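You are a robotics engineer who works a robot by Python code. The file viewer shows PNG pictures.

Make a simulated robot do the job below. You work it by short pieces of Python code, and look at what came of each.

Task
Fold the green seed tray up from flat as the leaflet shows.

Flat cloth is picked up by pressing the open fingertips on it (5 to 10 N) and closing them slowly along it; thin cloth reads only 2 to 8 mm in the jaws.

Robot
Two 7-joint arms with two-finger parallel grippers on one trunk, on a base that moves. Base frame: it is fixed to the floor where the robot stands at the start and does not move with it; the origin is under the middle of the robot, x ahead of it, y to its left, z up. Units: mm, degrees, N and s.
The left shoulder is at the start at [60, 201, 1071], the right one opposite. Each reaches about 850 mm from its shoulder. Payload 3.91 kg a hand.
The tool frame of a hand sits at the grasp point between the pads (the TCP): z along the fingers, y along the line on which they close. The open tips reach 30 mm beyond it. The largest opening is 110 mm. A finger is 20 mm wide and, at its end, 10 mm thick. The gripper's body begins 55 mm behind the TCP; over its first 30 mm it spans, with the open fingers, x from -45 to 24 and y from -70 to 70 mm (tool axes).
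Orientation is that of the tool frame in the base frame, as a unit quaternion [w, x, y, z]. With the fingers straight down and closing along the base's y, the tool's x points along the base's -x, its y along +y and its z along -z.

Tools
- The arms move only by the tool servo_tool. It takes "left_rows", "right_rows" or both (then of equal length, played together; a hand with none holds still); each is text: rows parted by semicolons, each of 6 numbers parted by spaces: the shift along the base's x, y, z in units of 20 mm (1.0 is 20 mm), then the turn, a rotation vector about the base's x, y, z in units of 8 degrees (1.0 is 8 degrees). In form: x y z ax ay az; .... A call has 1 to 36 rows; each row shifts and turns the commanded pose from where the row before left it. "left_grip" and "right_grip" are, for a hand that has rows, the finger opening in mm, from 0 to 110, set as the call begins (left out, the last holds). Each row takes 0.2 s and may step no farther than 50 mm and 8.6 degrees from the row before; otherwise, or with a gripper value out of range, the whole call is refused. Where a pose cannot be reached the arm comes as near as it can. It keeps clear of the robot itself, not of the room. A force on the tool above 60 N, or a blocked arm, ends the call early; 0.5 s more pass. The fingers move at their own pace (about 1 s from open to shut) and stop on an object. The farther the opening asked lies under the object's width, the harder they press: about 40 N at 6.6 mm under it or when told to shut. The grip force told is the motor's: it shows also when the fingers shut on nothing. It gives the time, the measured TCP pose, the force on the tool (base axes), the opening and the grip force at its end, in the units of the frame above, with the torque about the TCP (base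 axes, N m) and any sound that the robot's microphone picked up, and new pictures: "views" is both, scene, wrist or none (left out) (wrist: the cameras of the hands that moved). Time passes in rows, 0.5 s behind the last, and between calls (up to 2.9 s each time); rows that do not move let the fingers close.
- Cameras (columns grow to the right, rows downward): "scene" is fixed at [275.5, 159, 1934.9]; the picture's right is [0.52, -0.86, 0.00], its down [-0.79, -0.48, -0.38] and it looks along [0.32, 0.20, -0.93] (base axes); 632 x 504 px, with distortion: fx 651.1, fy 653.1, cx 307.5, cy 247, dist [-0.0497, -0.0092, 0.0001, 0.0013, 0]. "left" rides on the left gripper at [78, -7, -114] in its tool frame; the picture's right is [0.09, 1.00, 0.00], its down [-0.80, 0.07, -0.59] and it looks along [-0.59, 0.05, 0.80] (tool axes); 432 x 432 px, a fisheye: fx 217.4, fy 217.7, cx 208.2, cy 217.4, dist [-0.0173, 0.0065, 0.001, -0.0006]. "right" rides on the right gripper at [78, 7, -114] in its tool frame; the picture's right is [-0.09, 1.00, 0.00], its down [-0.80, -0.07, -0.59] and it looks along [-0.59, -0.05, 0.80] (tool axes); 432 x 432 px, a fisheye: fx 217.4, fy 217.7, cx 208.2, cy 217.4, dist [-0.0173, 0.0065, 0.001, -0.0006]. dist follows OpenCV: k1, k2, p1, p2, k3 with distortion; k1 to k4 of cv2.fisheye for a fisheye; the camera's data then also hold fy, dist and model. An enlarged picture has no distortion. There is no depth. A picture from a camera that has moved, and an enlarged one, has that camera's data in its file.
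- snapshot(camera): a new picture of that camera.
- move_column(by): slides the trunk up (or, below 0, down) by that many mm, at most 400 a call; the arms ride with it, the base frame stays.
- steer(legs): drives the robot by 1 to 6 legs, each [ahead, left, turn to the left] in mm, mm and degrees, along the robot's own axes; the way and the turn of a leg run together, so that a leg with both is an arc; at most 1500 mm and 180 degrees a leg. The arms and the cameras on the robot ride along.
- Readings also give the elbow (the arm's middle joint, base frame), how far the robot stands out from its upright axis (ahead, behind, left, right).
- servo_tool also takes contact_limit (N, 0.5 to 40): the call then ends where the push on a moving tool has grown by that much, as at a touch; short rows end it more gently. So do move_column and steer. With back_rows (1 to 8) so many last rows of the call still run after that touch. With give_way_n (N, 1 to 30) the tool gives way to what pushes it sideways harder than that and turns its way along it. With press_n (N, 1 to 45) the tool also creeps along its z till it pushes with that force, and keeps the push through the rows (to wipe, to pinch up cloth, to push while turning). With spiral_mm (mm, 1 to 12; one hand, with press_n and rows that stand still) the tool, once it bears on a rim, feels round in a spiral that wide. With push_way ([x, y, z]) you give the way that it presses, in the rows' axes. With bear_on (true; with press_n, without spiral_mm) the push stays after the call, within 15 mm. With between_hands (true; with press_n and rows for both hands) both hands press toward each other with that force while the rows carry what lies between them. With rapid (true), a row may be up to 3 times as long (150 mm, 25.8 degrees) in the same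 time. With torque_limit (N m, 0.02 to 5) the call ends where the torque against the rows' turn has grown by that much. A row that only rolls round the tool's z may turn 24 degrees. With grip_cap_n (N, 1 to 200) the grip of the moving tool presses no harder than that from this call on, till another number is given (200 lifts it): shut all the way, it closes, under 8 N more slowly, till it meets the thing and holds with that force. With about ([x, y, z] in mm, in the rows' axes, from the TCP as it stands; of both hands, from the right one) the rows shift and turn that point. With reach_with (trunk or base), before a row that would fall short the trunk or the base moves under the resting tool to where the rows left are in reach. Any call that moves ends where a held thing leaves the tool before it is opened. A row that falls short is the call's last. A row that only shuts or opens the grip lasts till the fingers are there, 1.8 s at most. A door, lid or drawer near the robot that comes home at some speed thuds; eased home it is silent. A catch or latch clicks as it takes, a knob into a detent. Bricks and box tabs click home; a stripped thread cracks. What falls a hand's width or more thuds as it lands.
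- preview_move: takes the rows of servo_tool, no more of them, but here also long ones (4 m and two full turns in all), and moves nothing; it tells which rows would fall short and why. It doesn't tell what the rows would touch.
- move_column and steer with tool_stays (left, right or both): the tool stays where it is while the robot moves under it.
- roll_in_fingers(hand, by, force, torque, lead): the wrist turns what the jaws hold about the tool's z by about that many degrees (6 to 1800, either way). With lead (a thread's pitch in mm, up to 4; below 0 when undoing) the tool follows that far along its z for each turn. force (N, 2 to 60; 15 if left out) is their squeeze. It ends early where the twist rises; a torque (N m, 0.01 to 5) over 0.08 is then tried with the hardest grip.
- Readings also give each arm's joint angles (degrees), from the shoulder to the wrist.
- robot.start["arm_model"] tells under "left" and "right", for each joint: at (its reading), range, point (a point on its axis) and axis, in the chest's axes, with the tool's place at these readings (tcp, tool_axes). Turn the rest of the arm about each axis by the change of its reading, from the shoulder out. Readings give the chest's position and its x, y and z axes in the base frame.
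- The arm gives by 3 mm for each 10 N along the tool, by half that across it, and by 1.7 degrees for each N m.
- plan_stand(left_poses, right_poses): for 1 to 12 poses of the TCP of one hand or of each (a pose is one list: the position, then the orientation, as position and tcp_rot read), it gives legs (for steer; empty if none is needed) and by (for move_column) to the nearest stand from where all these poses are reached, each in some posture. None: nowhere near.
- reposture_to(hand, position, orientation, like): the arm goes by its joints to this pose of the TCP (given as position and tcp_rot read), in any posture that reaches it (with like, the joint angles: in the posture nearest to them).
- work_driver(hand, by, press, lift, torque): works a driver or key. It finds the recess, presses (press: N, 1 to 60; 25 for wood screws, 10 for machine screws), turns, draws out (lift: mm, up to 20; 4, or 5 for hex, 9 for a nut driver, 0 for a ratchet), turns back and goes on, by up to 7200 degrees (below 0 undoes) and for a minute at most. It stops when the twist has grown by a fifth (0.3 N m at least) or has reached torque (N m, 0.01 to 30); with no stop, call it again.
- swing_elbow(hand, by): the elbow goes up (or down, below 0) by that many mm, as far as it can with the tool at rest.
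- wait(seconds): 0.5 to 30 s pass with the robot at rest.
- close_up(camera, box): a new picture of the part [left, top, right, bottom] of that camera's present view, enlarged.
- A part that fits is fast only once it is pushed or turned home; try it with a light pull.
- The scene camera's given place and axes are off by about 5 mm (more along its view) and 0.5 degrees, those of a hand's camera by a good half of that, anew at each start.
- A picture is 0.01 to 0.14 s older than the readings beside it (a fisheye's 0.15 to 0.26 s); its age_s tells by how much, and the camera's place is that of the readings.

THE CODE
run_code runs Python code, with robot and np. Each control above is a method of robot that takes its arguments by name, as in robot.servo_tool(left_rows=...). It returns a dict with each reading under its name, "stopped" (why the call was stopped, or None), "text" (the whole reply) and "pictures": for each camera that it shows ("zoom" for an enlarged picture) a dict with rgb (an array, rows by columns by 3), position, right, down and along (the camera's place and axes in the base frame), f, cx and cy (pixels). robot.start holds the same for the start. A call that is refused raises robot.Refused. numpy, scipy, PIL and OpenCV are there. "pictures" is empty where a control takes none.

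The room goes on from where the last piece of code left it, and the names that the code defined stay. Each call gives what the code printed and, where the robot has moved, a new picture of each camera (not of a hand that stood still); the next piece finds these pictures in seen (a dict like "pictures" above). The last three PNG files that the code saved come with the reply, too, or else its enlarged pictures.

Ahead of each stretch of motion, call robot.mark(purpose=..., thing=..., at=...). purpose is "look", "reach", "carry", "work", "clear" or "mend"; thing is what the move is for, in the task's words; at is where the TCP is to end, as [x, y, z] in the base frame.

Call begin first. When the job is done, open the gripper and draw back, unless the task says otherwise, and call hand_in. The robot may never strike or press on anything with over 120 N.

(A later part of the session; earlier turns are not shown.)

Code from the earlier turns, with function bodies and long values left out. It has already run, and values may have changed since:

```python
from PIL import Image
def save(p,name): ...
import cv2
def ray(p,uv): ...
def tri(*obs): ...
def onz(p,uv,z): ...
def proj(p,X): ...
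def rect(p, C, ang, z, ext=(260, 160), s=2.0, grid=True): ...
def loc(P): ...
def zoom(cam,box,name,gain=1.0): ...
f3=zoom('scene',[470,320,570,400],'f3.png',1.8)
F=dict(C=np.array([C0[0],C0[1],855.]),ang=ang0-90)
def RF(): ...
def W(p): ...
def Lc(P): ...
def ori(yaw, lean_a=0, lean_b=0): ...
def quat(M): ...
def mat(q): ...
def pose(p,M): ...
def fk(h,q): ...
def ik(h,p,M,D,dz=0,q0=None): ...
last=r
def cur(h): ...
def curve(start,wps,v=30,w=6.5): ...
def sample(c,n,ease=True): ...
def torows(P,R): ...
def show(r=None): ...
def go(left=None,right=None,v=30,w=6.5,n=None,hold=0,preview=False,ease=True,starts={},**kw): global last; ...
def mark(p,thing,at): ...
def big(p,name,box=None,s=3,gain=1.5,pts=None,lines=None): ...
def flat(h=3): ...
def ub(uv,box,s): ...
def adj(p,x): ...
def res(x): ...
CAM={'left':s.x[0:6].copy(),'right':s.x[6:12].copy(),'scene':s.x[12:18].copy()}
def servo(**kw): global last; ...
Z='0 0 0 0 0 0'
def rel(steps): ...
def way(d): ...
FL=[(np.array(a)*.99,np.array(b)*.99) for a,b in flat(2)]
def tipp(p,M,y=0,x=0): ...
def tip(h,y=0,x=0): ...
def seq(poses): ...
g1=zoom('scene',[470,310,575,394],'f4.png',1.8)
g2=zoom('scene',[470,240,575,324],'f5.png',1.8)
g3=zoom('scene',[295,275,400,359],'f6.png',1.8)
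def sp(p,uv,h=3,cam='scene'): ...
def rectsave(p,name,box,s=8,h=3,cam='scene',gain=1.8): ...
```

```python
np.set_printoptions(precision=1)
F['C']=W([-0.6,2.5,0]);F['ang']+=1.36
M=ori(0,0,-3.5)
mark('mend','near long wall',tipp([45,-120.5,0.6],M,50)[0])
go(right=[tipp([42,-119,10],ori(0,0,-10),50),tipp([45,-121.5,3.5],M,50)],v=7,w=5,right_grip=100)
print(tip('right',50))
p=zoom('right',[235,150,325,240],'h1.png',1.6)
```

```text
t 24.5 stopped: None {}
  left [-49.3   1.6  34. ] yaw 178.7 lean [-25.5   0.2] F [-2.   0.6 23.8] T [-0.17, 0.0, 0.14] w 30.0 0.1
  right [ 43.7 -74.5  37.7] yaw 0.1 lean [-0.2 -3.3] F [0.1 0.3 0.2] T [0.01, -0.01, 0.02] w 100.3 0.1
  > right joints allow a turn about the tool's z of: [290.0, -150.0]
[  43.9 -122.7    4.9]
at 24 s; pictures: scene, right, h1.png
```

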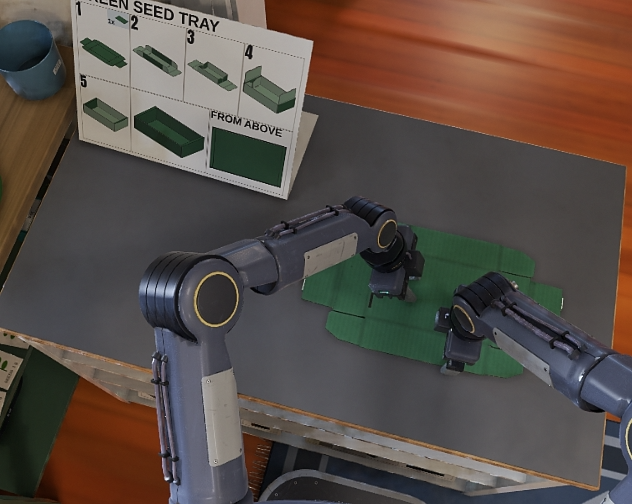

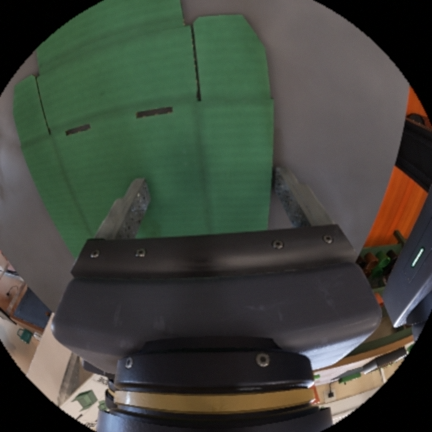

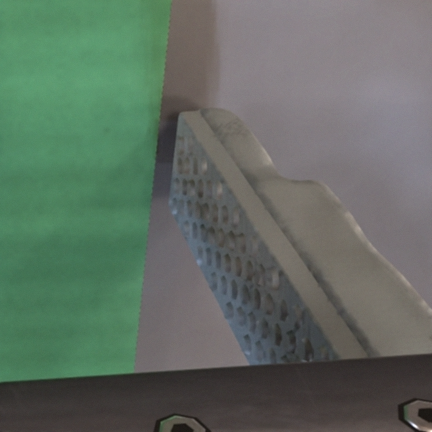

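```python
servo(right_rows=rel([[0,1.2,-1.5]]*2+[[0,0,-1]]*5),contact_limit=2.5)
print(tip('right',50))
mark('work','near long wall (fold up)',[55,-25,70])
servo(right_rows='; '.join([Z]*4),press_n=12,push_way=way([0,1,-0.15]))
print(tip('right',50))
p=zoom('right',[235,150,325,240],'h1.png',1.6)
```

```text
t 26.1 stopped: stopped in row 5 (right hand): the force on the tool changed by as much as was asked; the commanded pose now lies on the row's line, as far along as the tool got {}
  left [-49.3   1.6  34. ] yaw 178.7 lean [-25.5   0.2] F [-2.8 -0.7 24.2] T [-0.15, -0.02, 0.11] w 30.0 0.1
  right [ 45.4 -71.4  33.4] yaw -0.1 lean [ 0.  -3.1] F [-1.   0.6  1.6] T [-0.09, 0.04, -0.05] w 100.3 0.0
  > right joints allow a turn about the tool's z of: [290.0, -150.0]
  > stopped in row 5 (right hand): the force on the tool changed by as much as was asked; the commanded pose now lies on the row's line, as far along as the tool got
[  45.3 -119.7    0.8]
t 27.0 stopped: None {}
  left [-49.3   1.6  34. ] yaw 178.5 lean [-25.5   0.2] F [-1.9  2.6 22.9] T [-0.14, -0.03, 0.13] w 30.0 0.0
  right [ 43.9 -69.4  33.3] yaw 0.1 lean [-0.2 -2.1] F [ 1.2 -9.3  3.9] T [-0.53, -0.04, 0.09] w 101.4 4.7
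  > right joints allow a turn about the tool's z of: [290.0, -150.0]
[  44.1 -118.3    1.5]
at 27 s; pictures: scene, right, h1.png
```

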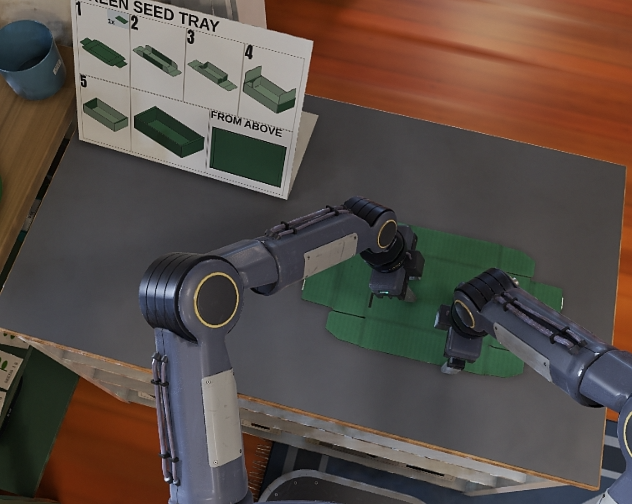

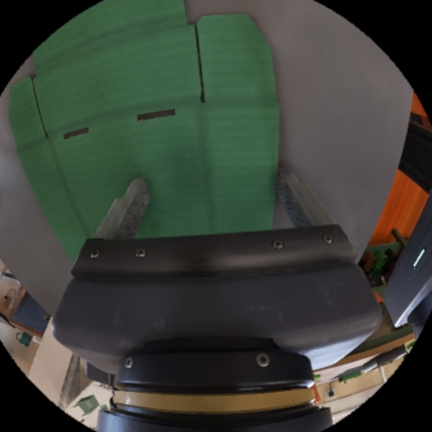

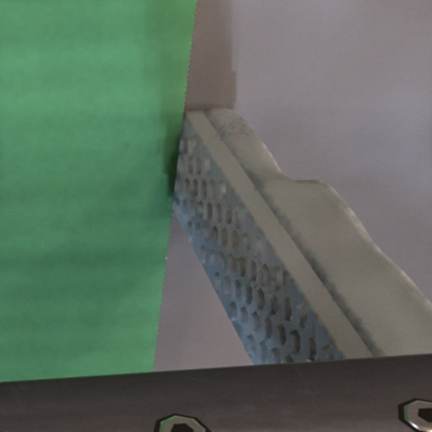

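```python
servo(right_rows=rel([[0,0.9,1.5],[0,0.4,2.5],[0,0.4,3]]))
print(tip('right',50))
p=zoom('right',[235,150,325,240],'h1.png',1.6)
g4=zoom('scene',[295,275,400,359],'f6.png',1.8)
```

```text
t 27.9 stopped: None {}
  left [-48.5   2.   34.6] yaw 178.5 lean [-25.4   0.1] F [-3.2  3.5 24.4] T [-0.17, -0.02, 0.13] w 29.6 0.0
  right [ 44.4 -66.9  37. ] yaw 0.2 lean [-0.3 -2.2] F [ 1.1 -8.3 -1.2] T [-0.22, -0.07, 0.12] w 101.1 4.7
  > right joints allow a turn about the tool's z of: [290.0, -150.0]
[  44.8 -115.7    5.1]
at 28 s; pictures: scene, right, h1.png, f6.png
```

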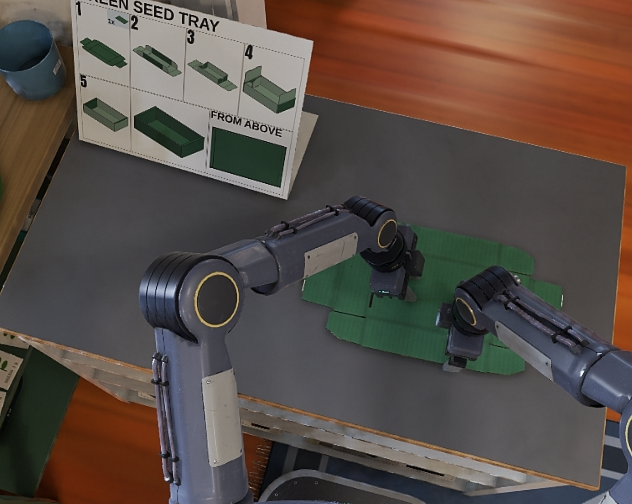

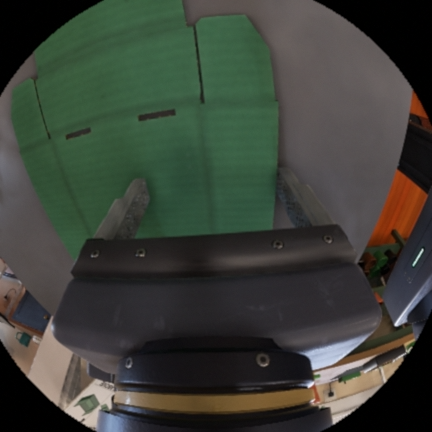

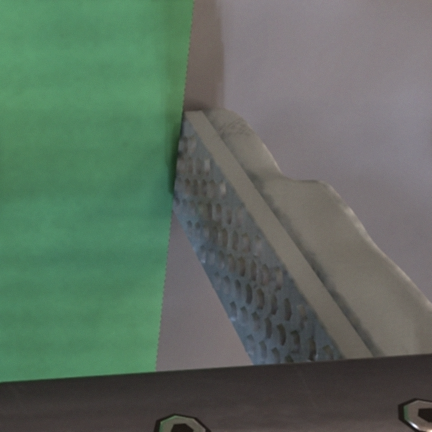

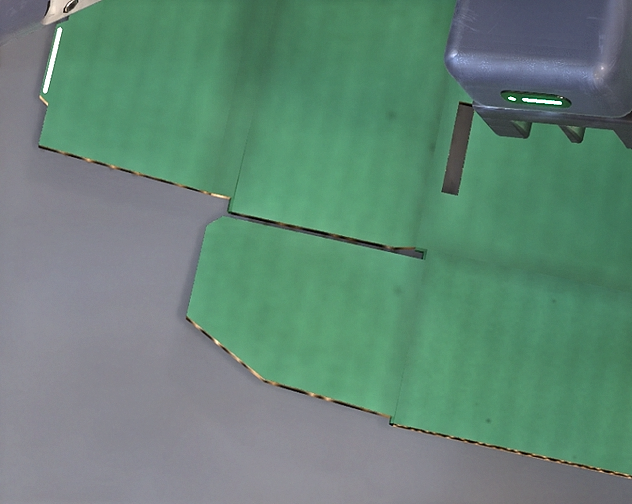

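```python
ph=np.radians([5,9,14,19,24])
arc=np.stack([0*ph,52.5*(1-np.cos(ph))+np.linspace(0,0.6,len(ph)),52.5*np.sin(ph)],1)
servo(right_rows=rel(np.diff(arc,axis=0)))
print(tip('right',50))
p=zoom('right',[235,150,325,240],'h1.png',1.6)
g4=zoom('scene',[295,275,400,359],'f6.png',1.8)
```

```text
t 29.0 stopped: None {}
  left [-48.6   2.1  34.6] yaw 178.5 lean [-25.5   0.2] F [-2.   3.2 24.1] T [-0.13, -0.0, 0.07] w 29.6 0.0
  right [ 44.7 -58.1  56.5] yaw 0.1 lean [-0.1 -3.1] F [-0.6 -0.9 -0.1] T [-0.0, -0.01, 0.01] w 100.1 0.1
  > right joints allow a turn about the tool's z of: [290.0, -140.0]
[  44.9 -106.4   23.9]
at 29 s; pictures: scene, right, h1.png, f6.png
```

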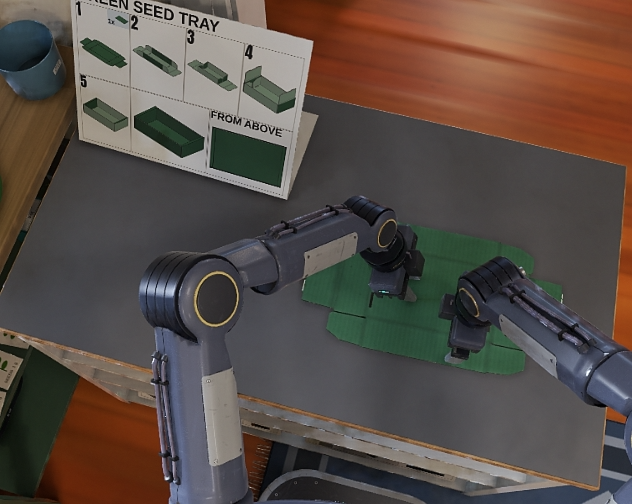

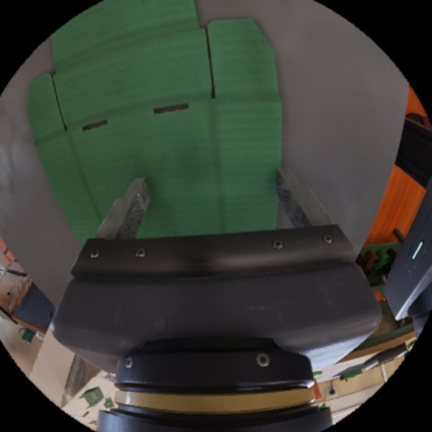

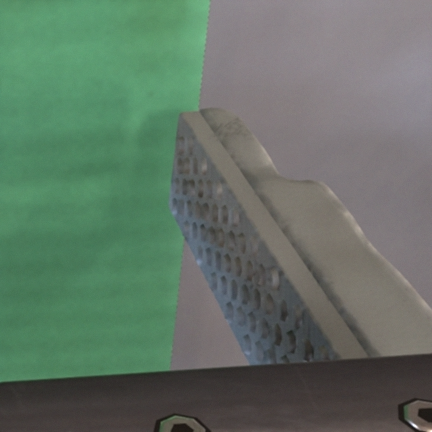

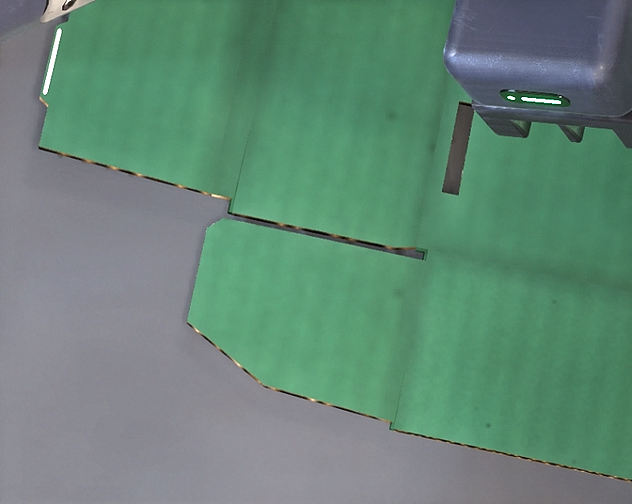

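```python
from scipy import ndimage as ndi
def blobs(p,cam='scene'):
    s=5;box=[-250,250,-140,140];im=rectsave(p,None,box,s,3,cam,1.0).astype(float)
    g=im[...,1]-(im[...,0]+im[...,2])/2;green=g>18;out=[]
    hole=ndi.binary_fill_holes(green)&~green
    for m,ax in ((hole,101.3),(im.min(2)>150,220.2)):
        lab,n=ndi.label(m)
        for i in range(1,n+1):
            yy,xx=np.nonzero(lab==i);a=box[0]+xx/s;b=box[3]-yy/s
            L=np.ptp(b)
            if (25<L<31 if ax<150 else 19<L<26) and np.ptp(a)<9 and abs(abs(a.mean())-ax)<15:
                out.append(((np.sign(a.mean())*ax,np.sign(b.mean())*34.9),(a.mean(),b.mean())))
    return out
def refit(pairs,apply=True):
    A=np.array([x[0] for x in pairs]);B=np.array([x[1] for x in pairs]);a=A-A.mean(0);b=B-B.mean(0)
    t=np.arctan2((a[:,0]*b[:,1]-a[:,1]*b[:,0]).sum(),(a*b).sum());R=np.array([[np.cos(t),-np.sin(t)],[np.sin(t),np.cos(t)]]);c=B.mean(0)-R@A.mean(0)
    print('shift',c,'turn %.2f'%np.degrees(t),'res',(B-A@R.T-c).ravel())
    if apply: F['C']=W([c[0],c[1],0]);F['ang']+=np.degrees(t)
z4=zoom('scene',[290,190,580,410],'f4.png',1.8)
pr=blobs(z4);print(np.array(pr).reshape(-1,4));refit(pr)
print(np.array(blobs(seen['right'],'right')).reshape(-1,4))
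def boxlines(h,lo,hi,pm=None):
    p,M=pm or cur(h);import itertools
    c=[np.array(x) for x in itertools.product(*zip(lo,hi))]
    return [(p+M@x,p+M@y) for i,x in enumerate(c) for y in c[i+1:] if (x!=y).sum()==1]
HB=[((-45,-68,-105),(24,68,-55)),((-66,-20,-160),(-35,20,-115)),((68,-25,-145),(105,25,-105))]
big(adj(z4,CAM['scene']),'f4.png',None,2,1.8,lines=sum([boxlines(h,*b) for h in ('left','right') for b in HB],[]))
```

```text
[[-220.2  -34.9 -220.   -36.1]]
shift [ 0.2 -1.2] turn 0.00 res [0. 0.]
[[101.3  34.9  99.   43.9]
 [101.3 -34.9 100.5 -27.1]]
at 29 s; pictures: f4.png
```

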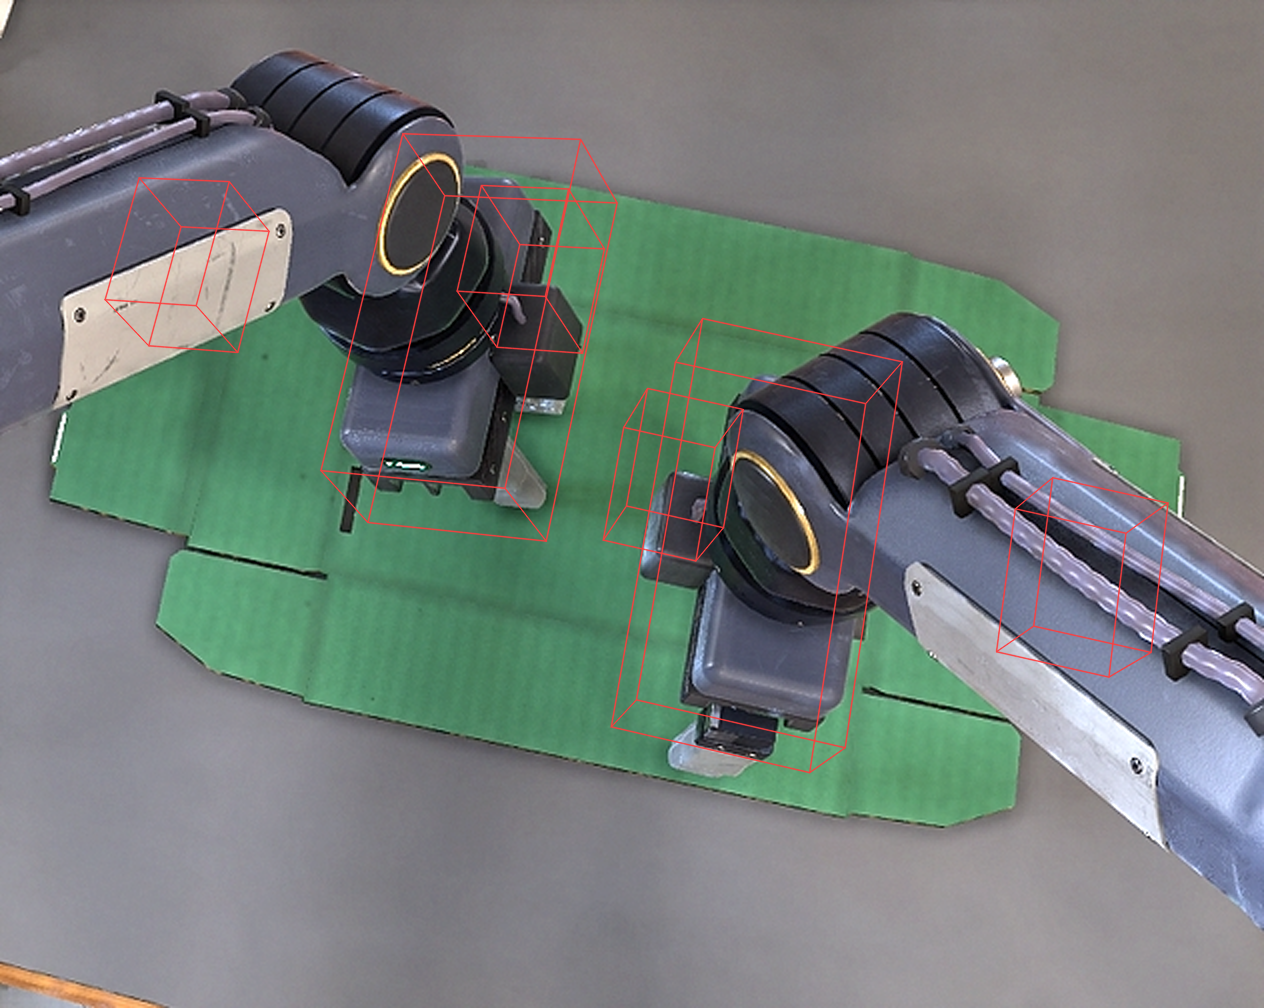

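```python
HB=[((-24,-62,-105),(24,62,-55)),((-48,-22,-125),(-24,22,-72)),((62,-22,-140),(102,22,-100))]
pr=[(f,sp(z4,ub(uv,[0,0],2))[:2]) for f,uv in [((-105.2,-118.7),(303,700.5)),((105.2,-118.7),(846,814.5)),((105.2,118.7),(908,252)),((-101.3,-34.9),(351,499)),((218,60.5),(1180,439)),((-218,-60.5),(49,497))]]
refit(pr)
print(np.array(blobs(seen['right'],'right')).reshape(-1,4));show();print(tip('right',50))
M=ori(0,0,-2)
heel=np.array([50,-52,3.])
go(right=[tipp([50,-120.5,3],M,29)]+[tipp(heel,ori(0,0,t),-38) for t in (10,20,30,42)],preview=True)
```

```text
shift [-1.3  4.2] turn 1.19 res [ 0.6 -0.4 -0.3  0.3 -1.2 -0.4  0.4 -0.2  0.7 -0.1 -0.1  0.7]
[[101.3  34.9 101.1  37.6]
 [101.3 -34.9 101.1 -33.4]]
t 29.0 stopped: None {}
  left [-47.5   0.1  34.6] yaw 177.3 lean [-25.5   0.7] F [-2.   3.2 24.1] T [-0.13, 0.0, 0.07] w 29.6 0.0
  right [ 44.6 -62.   56.5] yaw -1.1 lean [-0.2 -3.1] F [-0.6 -0.9 -0.1] T [-0.0, -0.01, 0.01] w 100.1 0.1
  > right joints allow a turn about the tool's z of: [290.0, -140.0]
[  43.8 -110.3   23.9]
10 every row is in reach
at 29 s; pictures: scene
```

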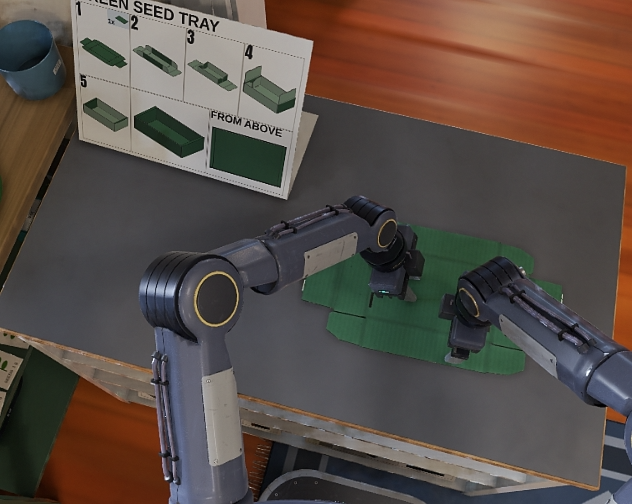

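```python
M=ori(0,0,-1.5)
mark('mend','near long wall',tipp([45,-120,0.5],M,30)[0])
go(right=[tipp([45,-118,16],M,42),tipp([45,-120,8],M,30),tipp([45,-120,3],M,30)],v=6,w=5,right_grip=60)
print(tip('right',30),tip('right',-30))
p=zoom('right',[140,140,290,245],'h1.png',1.6)
```

```text
t 30.8 stopped: None {}
  left [-47.5   0.   34.6] yaw 177.3 lean [-25.4   0.7] F [-2.7  3.1 23.3] T [-0.13, -0.04, 0.06] w 29.6 0.0
  right [ 44.  -90.3  34.5] yaw -0.2 lean [ 0.2 -1.7] F [ 0.9 -0.5  5.3] T [-0.15, -0.0, 0.02] w 59.9 0.4
  > right joints allow a turn about the tool's z of: [290.0, -150.0]
[  43.8 -119.4    3.7] [ 44.  -59.4   5.4]
at 31 s; pictures: scene, right, h1.png
```

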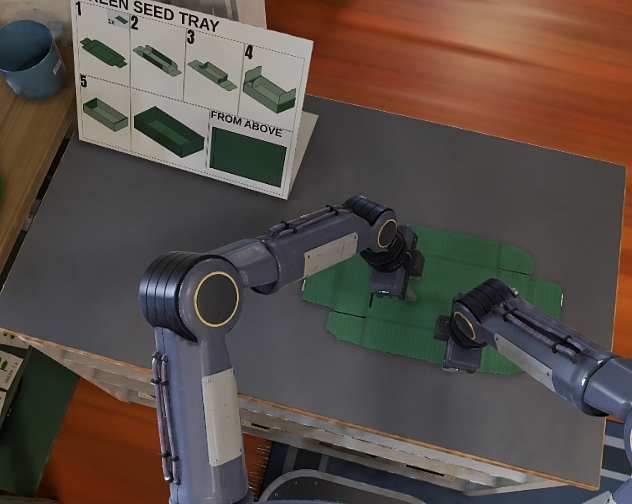

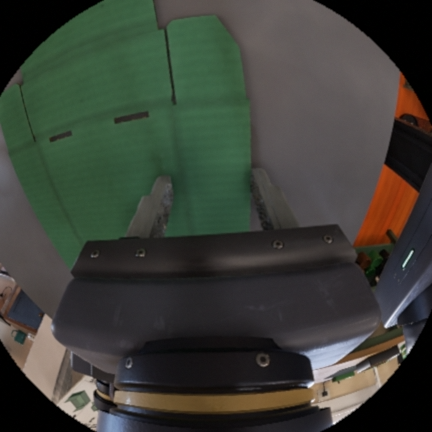

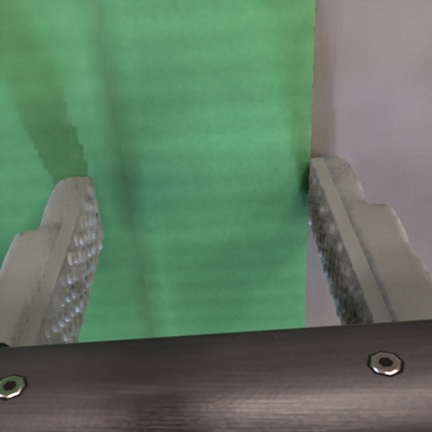

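```python
servo(right_rows=rel([[0,-1.2,1.2],[0,-1.0,0],[0,0,-1.6],[0,0,-1.6]]))
print(tip('right',30),tip('right',-30))
```

```text
t 31.8 stopped: None {}
  left [-47.5   0.   34.6] yaw 177.3 lean [-25.4   0.8] F [-1.5  2.4 23.6] T [-0.16, -0.02, 0.05] w 29.6 0.1
  right [ 46.3 -92.9  32.1] yaw -0.0 lean [ 0.  -1.8] F [-0.2  0.1  2.9] T [0.09, 0.01, 0.0] w 60.0 0.1
  > right joints allow a turn about the tool's z of: [290.0, -150.0]
[  46.2 -121.9    1.2] [ 46.3 -61.9   3.1]
at 32 s; pictures: scene
```

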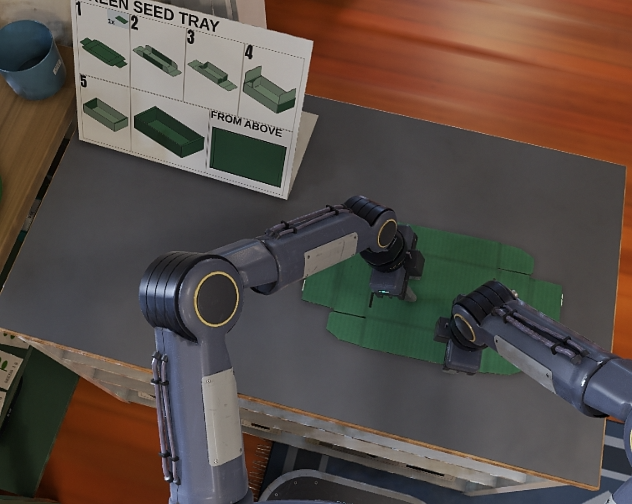

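```python
mark('work','near long wall (fold up)',tipp([46,-52,3],ori(0,0,42),-38)[0])
servo(right_rows=rel([[0,1.5,0]]+[[0,0,0]]*3),press_n=30,push_way=[0,0,-1])
print(tip('right',30),tip('right',-30))
servo(right_rows=rel([[0,0,0]]*4),right_grip=44,grip_cap_n=18)
w=last['right_gripper_width']/2;print(tip('right',w),tip('right',-w))
p=zoom('right',[140,140,290,245],'h1.png',1.6)
```

```text
t 32.8 stopped: None {}
  left [-47.5   0.   34.6] yaw 177.3 lean [-25.3   0.6] F [-2.5  3.  27.1] T [-0.15, -0.0, 0.02] w 29.6 0.0
  right [ 44.3 -93.4  31.4] yaw -0.2 lean [ 0. -2.] F [ 2.4 -7.3 29.5] T [0.06, -0.11, 0.0] w 59.4 0.0
  > right joints allow a turn about the tool's z of: [290.0, -150.0]
[  44.1 -122.4    0.4] [ 44.4 -62.4   2.5]
t 38.6 stopped: None {}
  left [-47.5   0.1  34.6] yaw 177.3 lean [-25.2   0.5] F [-2.9  4.  23.3] T [-0.09, -0.02, 0.04] w 29.6 0.1
  right [ 44.3 -91.5  30.8] yaw -0.2 lean [ 0. -2.] F [ 4.2 -8.  28.3] T [0.29, -0.11, 0.04] w 57.0 15.0
  > right joints allow a turn about the tool's z of: [290.0, -150.0]
[  44.2 -119.    -0.1] [ 44.4 -62.    1.8]
at 39 s; pictures: scene, h1.png
```

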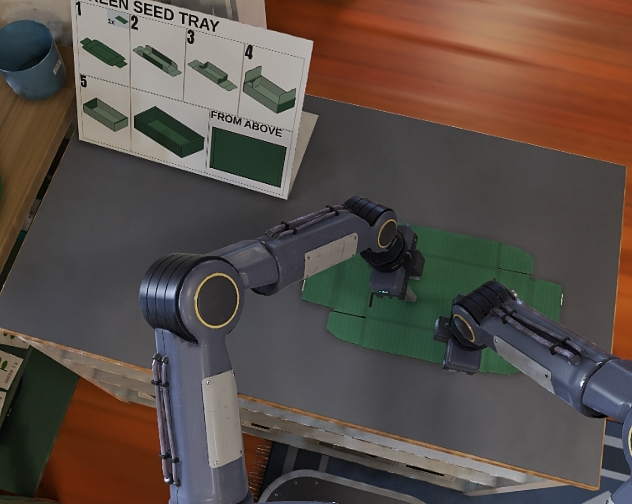

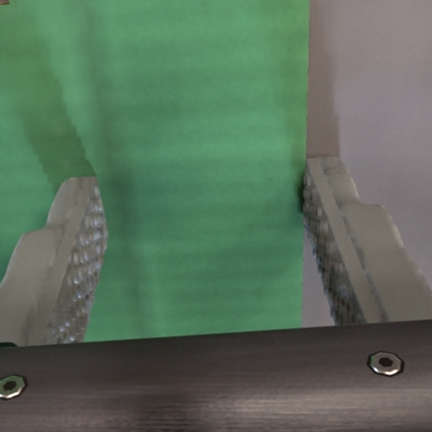

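```python
def about(h,y,x=0): return way(cur(h)[1]@np.array([x,y,30.]))
def tips(h):
    w=last[h+'_gripper_width']/2;print('  tips +y,-y',tip(h,w),tip(h,-w))
servo(right_rows=rel([[0,0,0,-2,0,0]]+[[0,0,0,-3,0,0]]*6),about=about('right',-35),press_n=30,push_way=[0,0,-1])
tips('right')
p=zoom('right',[140,140,290,245],'h1.png',1.6)
```

```text
t 42.6 stopped: None {}
  left [-47.5   0.1  34.6] yaw 177.3 lean [-25.3   0.6] F [-3.6  4.5 25.2] T [-0.16, 0.03, -0.01] w 29.6 0.0
  right [ 44.9 -81.3  40.1] yaw 0.0 lean [-0.3 16.9] F [  5.4 -11.1  34.1] T [0.71, -0.03, 0.04] w 55.8 14.9
  > right joints allow a turn about the tool's z of: [280.0, -140.0]
  tips +y,-y [  45.  -116.7   19.6] [ 45.  -63.4   3.3]
at 43 s; pictures: scene, right, h1.png
```

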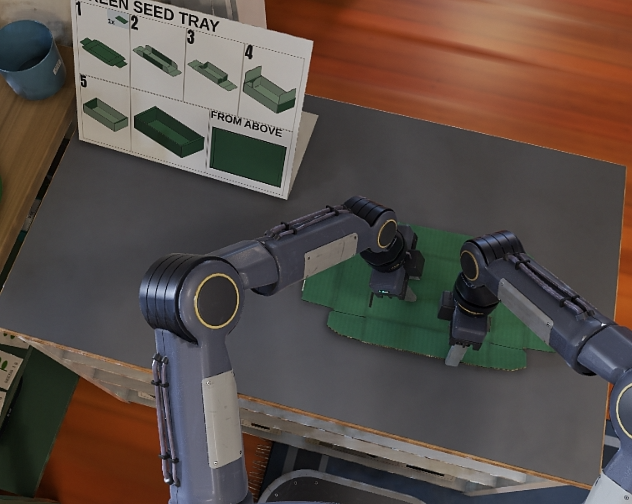

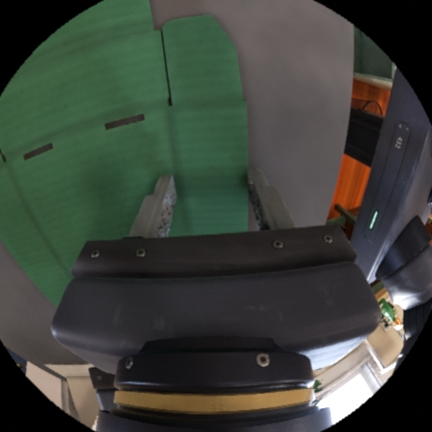

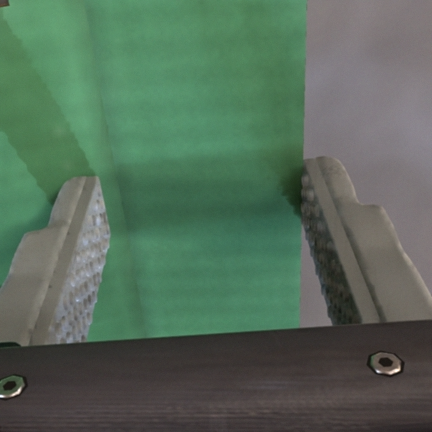

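```python
rows=rel([[0,-0.1,0,-4,0,0]]*8)
pv=robot.preview_move(right_rows=rows,about=about('right',-35))['text'];print(pv)
if 'every row' in pv:
    servo(right_rows=rows,about=about('right',-35),press_n=30,push_way=[0,0,-1])
    tips('right')
```

```text
every row is in reach
t 47.0 stopped: None {}
  left [-47.5   0.   34.7] yaw 177.3 lean [-25.2   0.4] F [-4.2  7.4 23.9] T [-0.07, 0.1, -0.05] w 29.4 0.0
  right [ 44.9 -56.6  47.2] yaw 0.3 lean [-0.1 50.8] F [  9.2 -13.   42.2] T [-0.73, -0.27, 0.24] w 47.4 16.1
  > right joints allow a turn about the tool's z of: [260.0, -110.0]
  tips +y,-y [ 45.1 -94.9  46.6] [ 44.9 -64.9   9.9]
at 47 s; pictures: scene, right
```

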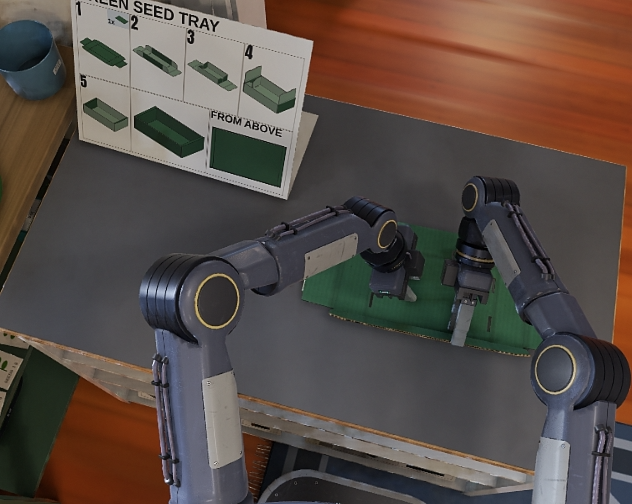

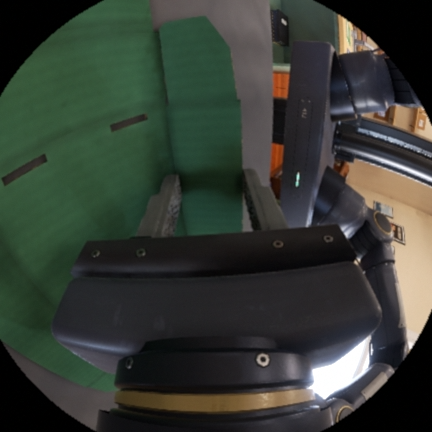

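```python
mark('reach','near long wall',tipp([40,-110,50],ori(0,0,-15),26)[0])
servo(right_rows=rel([[1,-1.5,9,0,0,0],[0,-1.5,7,3,0,0]]+[[-0.5,-1.5,0,7.5,0,0]]*8+[[0,-1,0,3,0,0]]),about=about('right',24),right_grip=52)
tips('right')
def wallang(sb,f,h=3):
    f=np.radians(f);e=np.array([0,sb*(66.3+52.4*np.cos(f)),1.5+52.4*np.sin(f)])
    return [(e+[-105.2,0,0],e+[105.2,0,0]),(np.array([105.2,sb*66.3,1.5]),e+[105.2,0,0]),(np.array([-105.2,sb*66.3,1.5]),e+[-105.2,0,0])]
z4=zoom('scene',[290,190,580,410],'f4.png',1.8)
ln=sum([wallang(-1,f) for f in (20,30,40,50)],[])
big(adj(z4,CAM['scene']),'f4.png',None,2,1.8,lines=ln+FL)
big(adj(seen['right'] if False else robot.snapshot(camera='right')['pictures']['right'],CAM['right']),'h2.png',[20,0,340,260],3,1.5,lines=ln+FL)
```

```text
t 49.6 stopped: None {}
  left [-47.6   0.1  34.6] yaw 177.3 lean [-25.5   0.7] F [-2.8  1.8 26.3] T [-0.18, 0.01, 0.04] w 29.4 0.0
  right [ 41.4 -94.5  86.5] yaw -0.0 lean [ -0.1 -15.9] F [-1.2  0.3  0. ] T [-0.02, 0.02, 0.0] w 52.5 0.0
  > right joints allow a turn about the tool's z of: [290.0, -160.0]
  tips +y,-y [  41.4 -111.5   50.5] [ 41.4 -61.   64.9]
at 50 s; pictures: scene, right, f4.png, h2.png
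```

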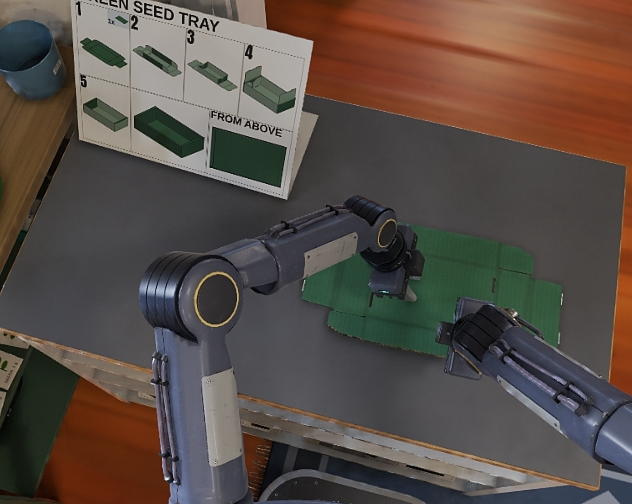

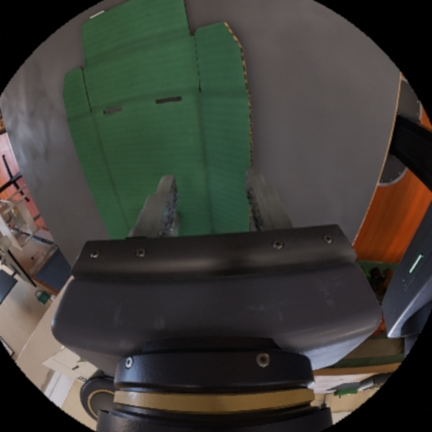

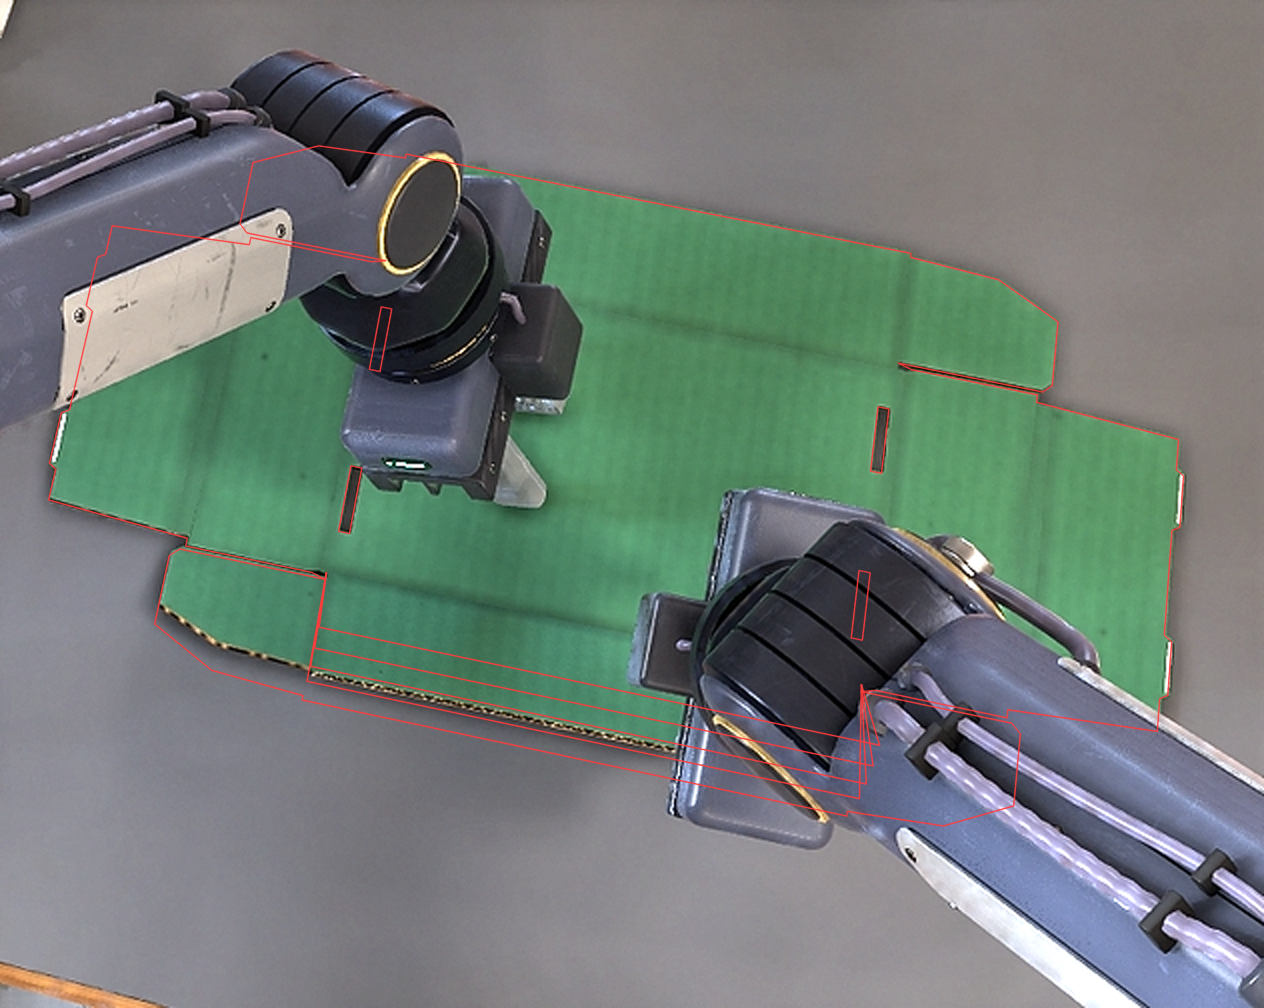

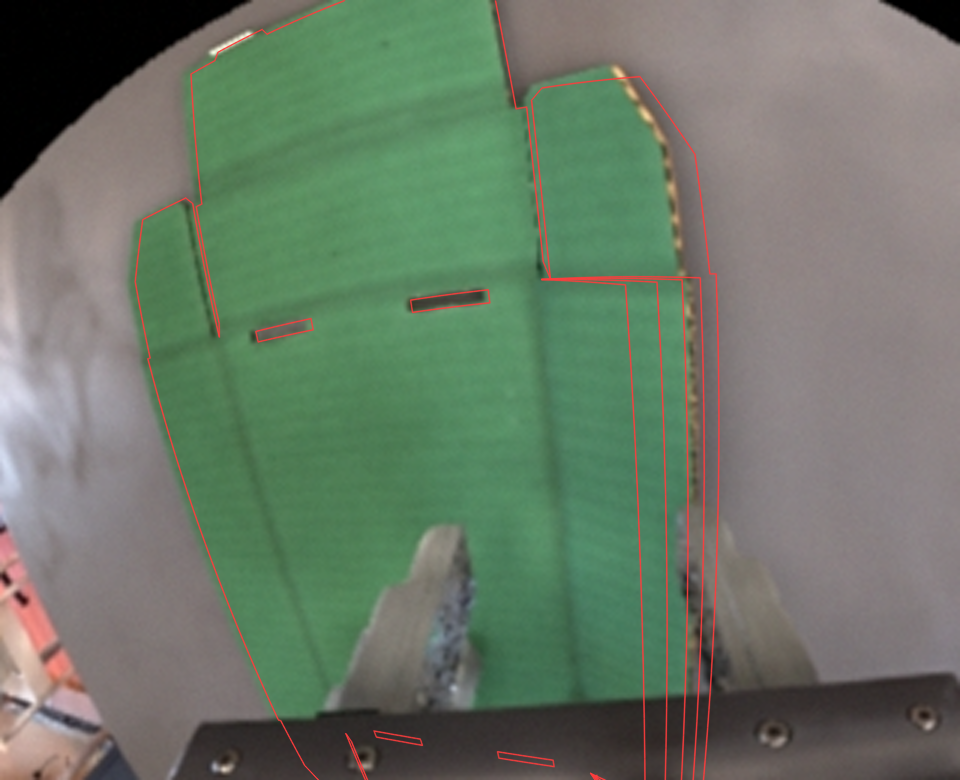

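```python
def wallpath(sb,a,f0,f1,lam,y,d=14):
    # sb=-1 near wall, +1 far wall. returns TCP waypoints
    out=[]
    for f in np.linspace(f0,f1,int((f1-f0)/7)+1):
        t=np.radians(f);r=np.array([np.cos(t),np.sin(t)]);n=np.array([np.sin(t),-np.cos(t)]);H=np.array([66.3,1.5])
        if f<90-lam: l=lam;q=H+52.4*r+1.5*n-d*np.array([np.sin(np.radians(l)),np.cos(np.radians(l))])
        else: l=lam*(1-(f-90+lam)/(f1-90+lam));q=H+(52.4-d)*r+1.5*n
        out.append(tipp([a,sb*q[0],q[1]],ori(0,0,sb*l),y))
    return out
M=ori(0,0,-16)
wp=wallpath(-1,38,25,128,16,26)
mark('work','near long wall (fold up)',wp[-1][0])
go(right=[tipp([39,-118,30],M,26),tipp([38,-116.5,18],M,26),tipp([38,-112.5,9],M,26)]+wp,v=6,hold=2)
tips('right')
ln=sum([wallang(-1,f) for f in (110,120,130)],[])
big(adj(robot.snapshot(camera='right')['pictures']['right'],CAM['right']),'h2.png',[20,0,400,260],3,1.5,lines=ln+FL)
big(adj(robot.snapshot(camera='left')['pictures']['left'],CAM['left']),'h1.png',[0,0,400,280],3,2.2,lines=ln+FL)
```

```text
t 54.9 stopped: None {}
  left [-47.5   0.1  34.6] yaw 177.3 lean [-25.5   0.7] F [-2.1  2.2 26.3] T [-0.18, 0.01, 0.06] w 29.4 0.1
  right [ 38.1 -19.6  64. ] yaw 0.0 lean [0.1 0.6] F [-0.6 -3.   2. ] T [-0.19, -0.01, -0.03] w 52.9 1.1
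  > right joints allow a turn about the tool's z of: [280.0, -140.0]
  tips +y,-y [ 38.  -46.4  34.3] [38.   6.5 33.7]
at 55 s; pictures: scene, right, h2.png, h1.png
```

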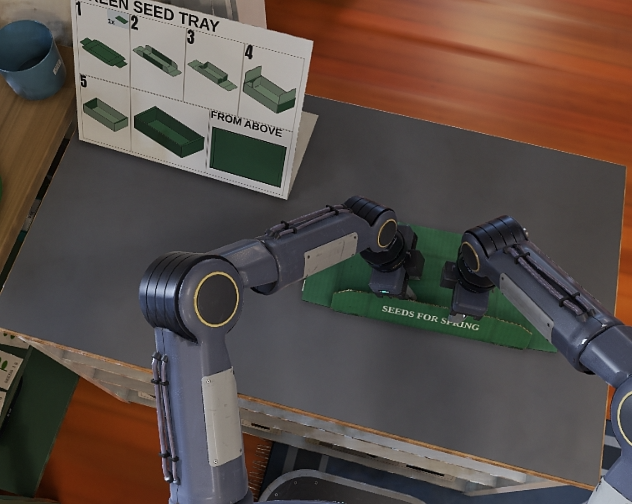

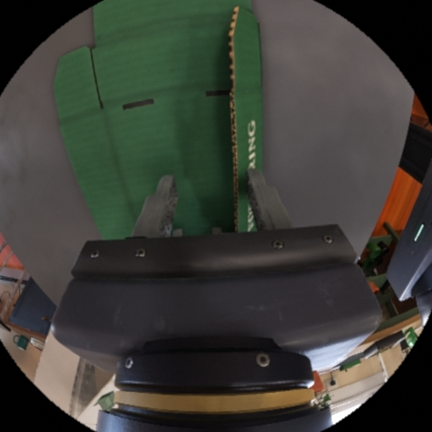

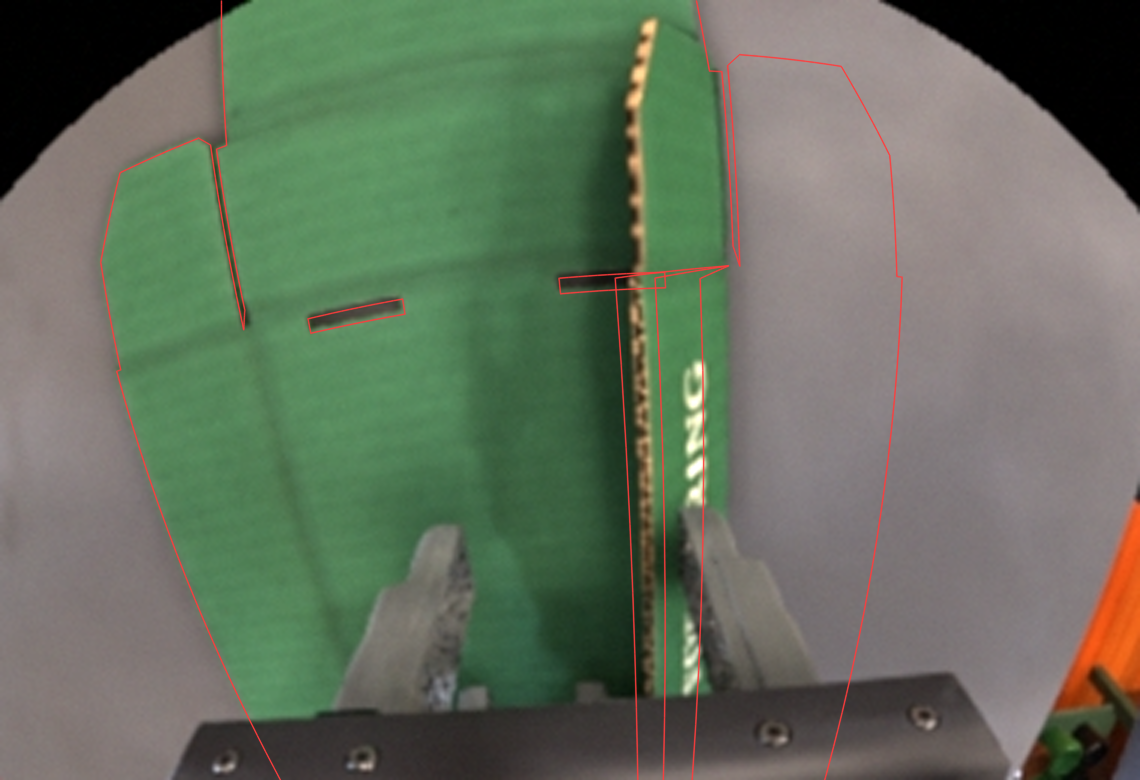

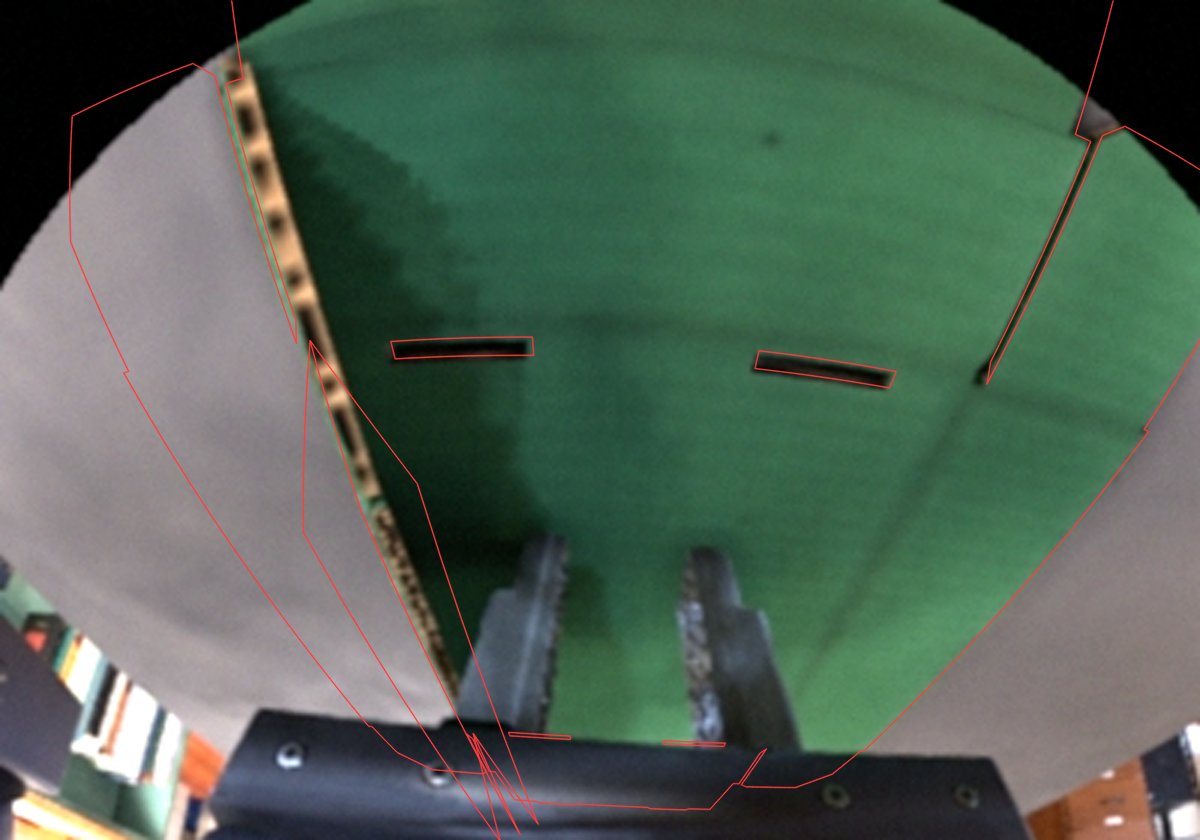

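```python
M=ori(0)
mark('clear','near long wall',tipp([38,-75,44],M,26)[0])
servo(right_rows=rel([[0,1.8,-1.2],[0,0,0],[0,-9,5],[0,-11,3],[0,-10,3]]))
tips('right')
def look(h,name,ln,box=None,s=3):
    p=robot.snapshot(camera=h)['pictures'][h];big(adj(p,CAM[h]),name,box or [0,0,420,270],s,1.5 if h=='right' else 2.2,lines=ln);return p
ln=sum([wallang(-1,f) for f in (80,90,100)],[])
look('right','h2.png',ln+FL);look('left','h1.png',ln+FL);
```

```text
t 56.3 stopped: None {}
  left [-47.5   0.1  34.6] yaw 177.3 lean [-25.5   0.7] F [-2.2  2.8 26.8] T [-0.16, 0.02, 0.06] w 29.4 0.1
  right [ 37.9 -47.5  72.2] yaw 0.0 lean [0.1 0.2] F [-0.1 -1.5 -0.7] T [0.04, -0.0, -0.02] w 52.6 0.7
  > right joints allow a turn about the tool's z of: [290.0, -140.0]
  tips +y,-y [ 37.8 -73.9  42.3] [ 37.8 -21.3  42.1]
at 56 s; pictures: scene, right, h2.png, h1.png
```

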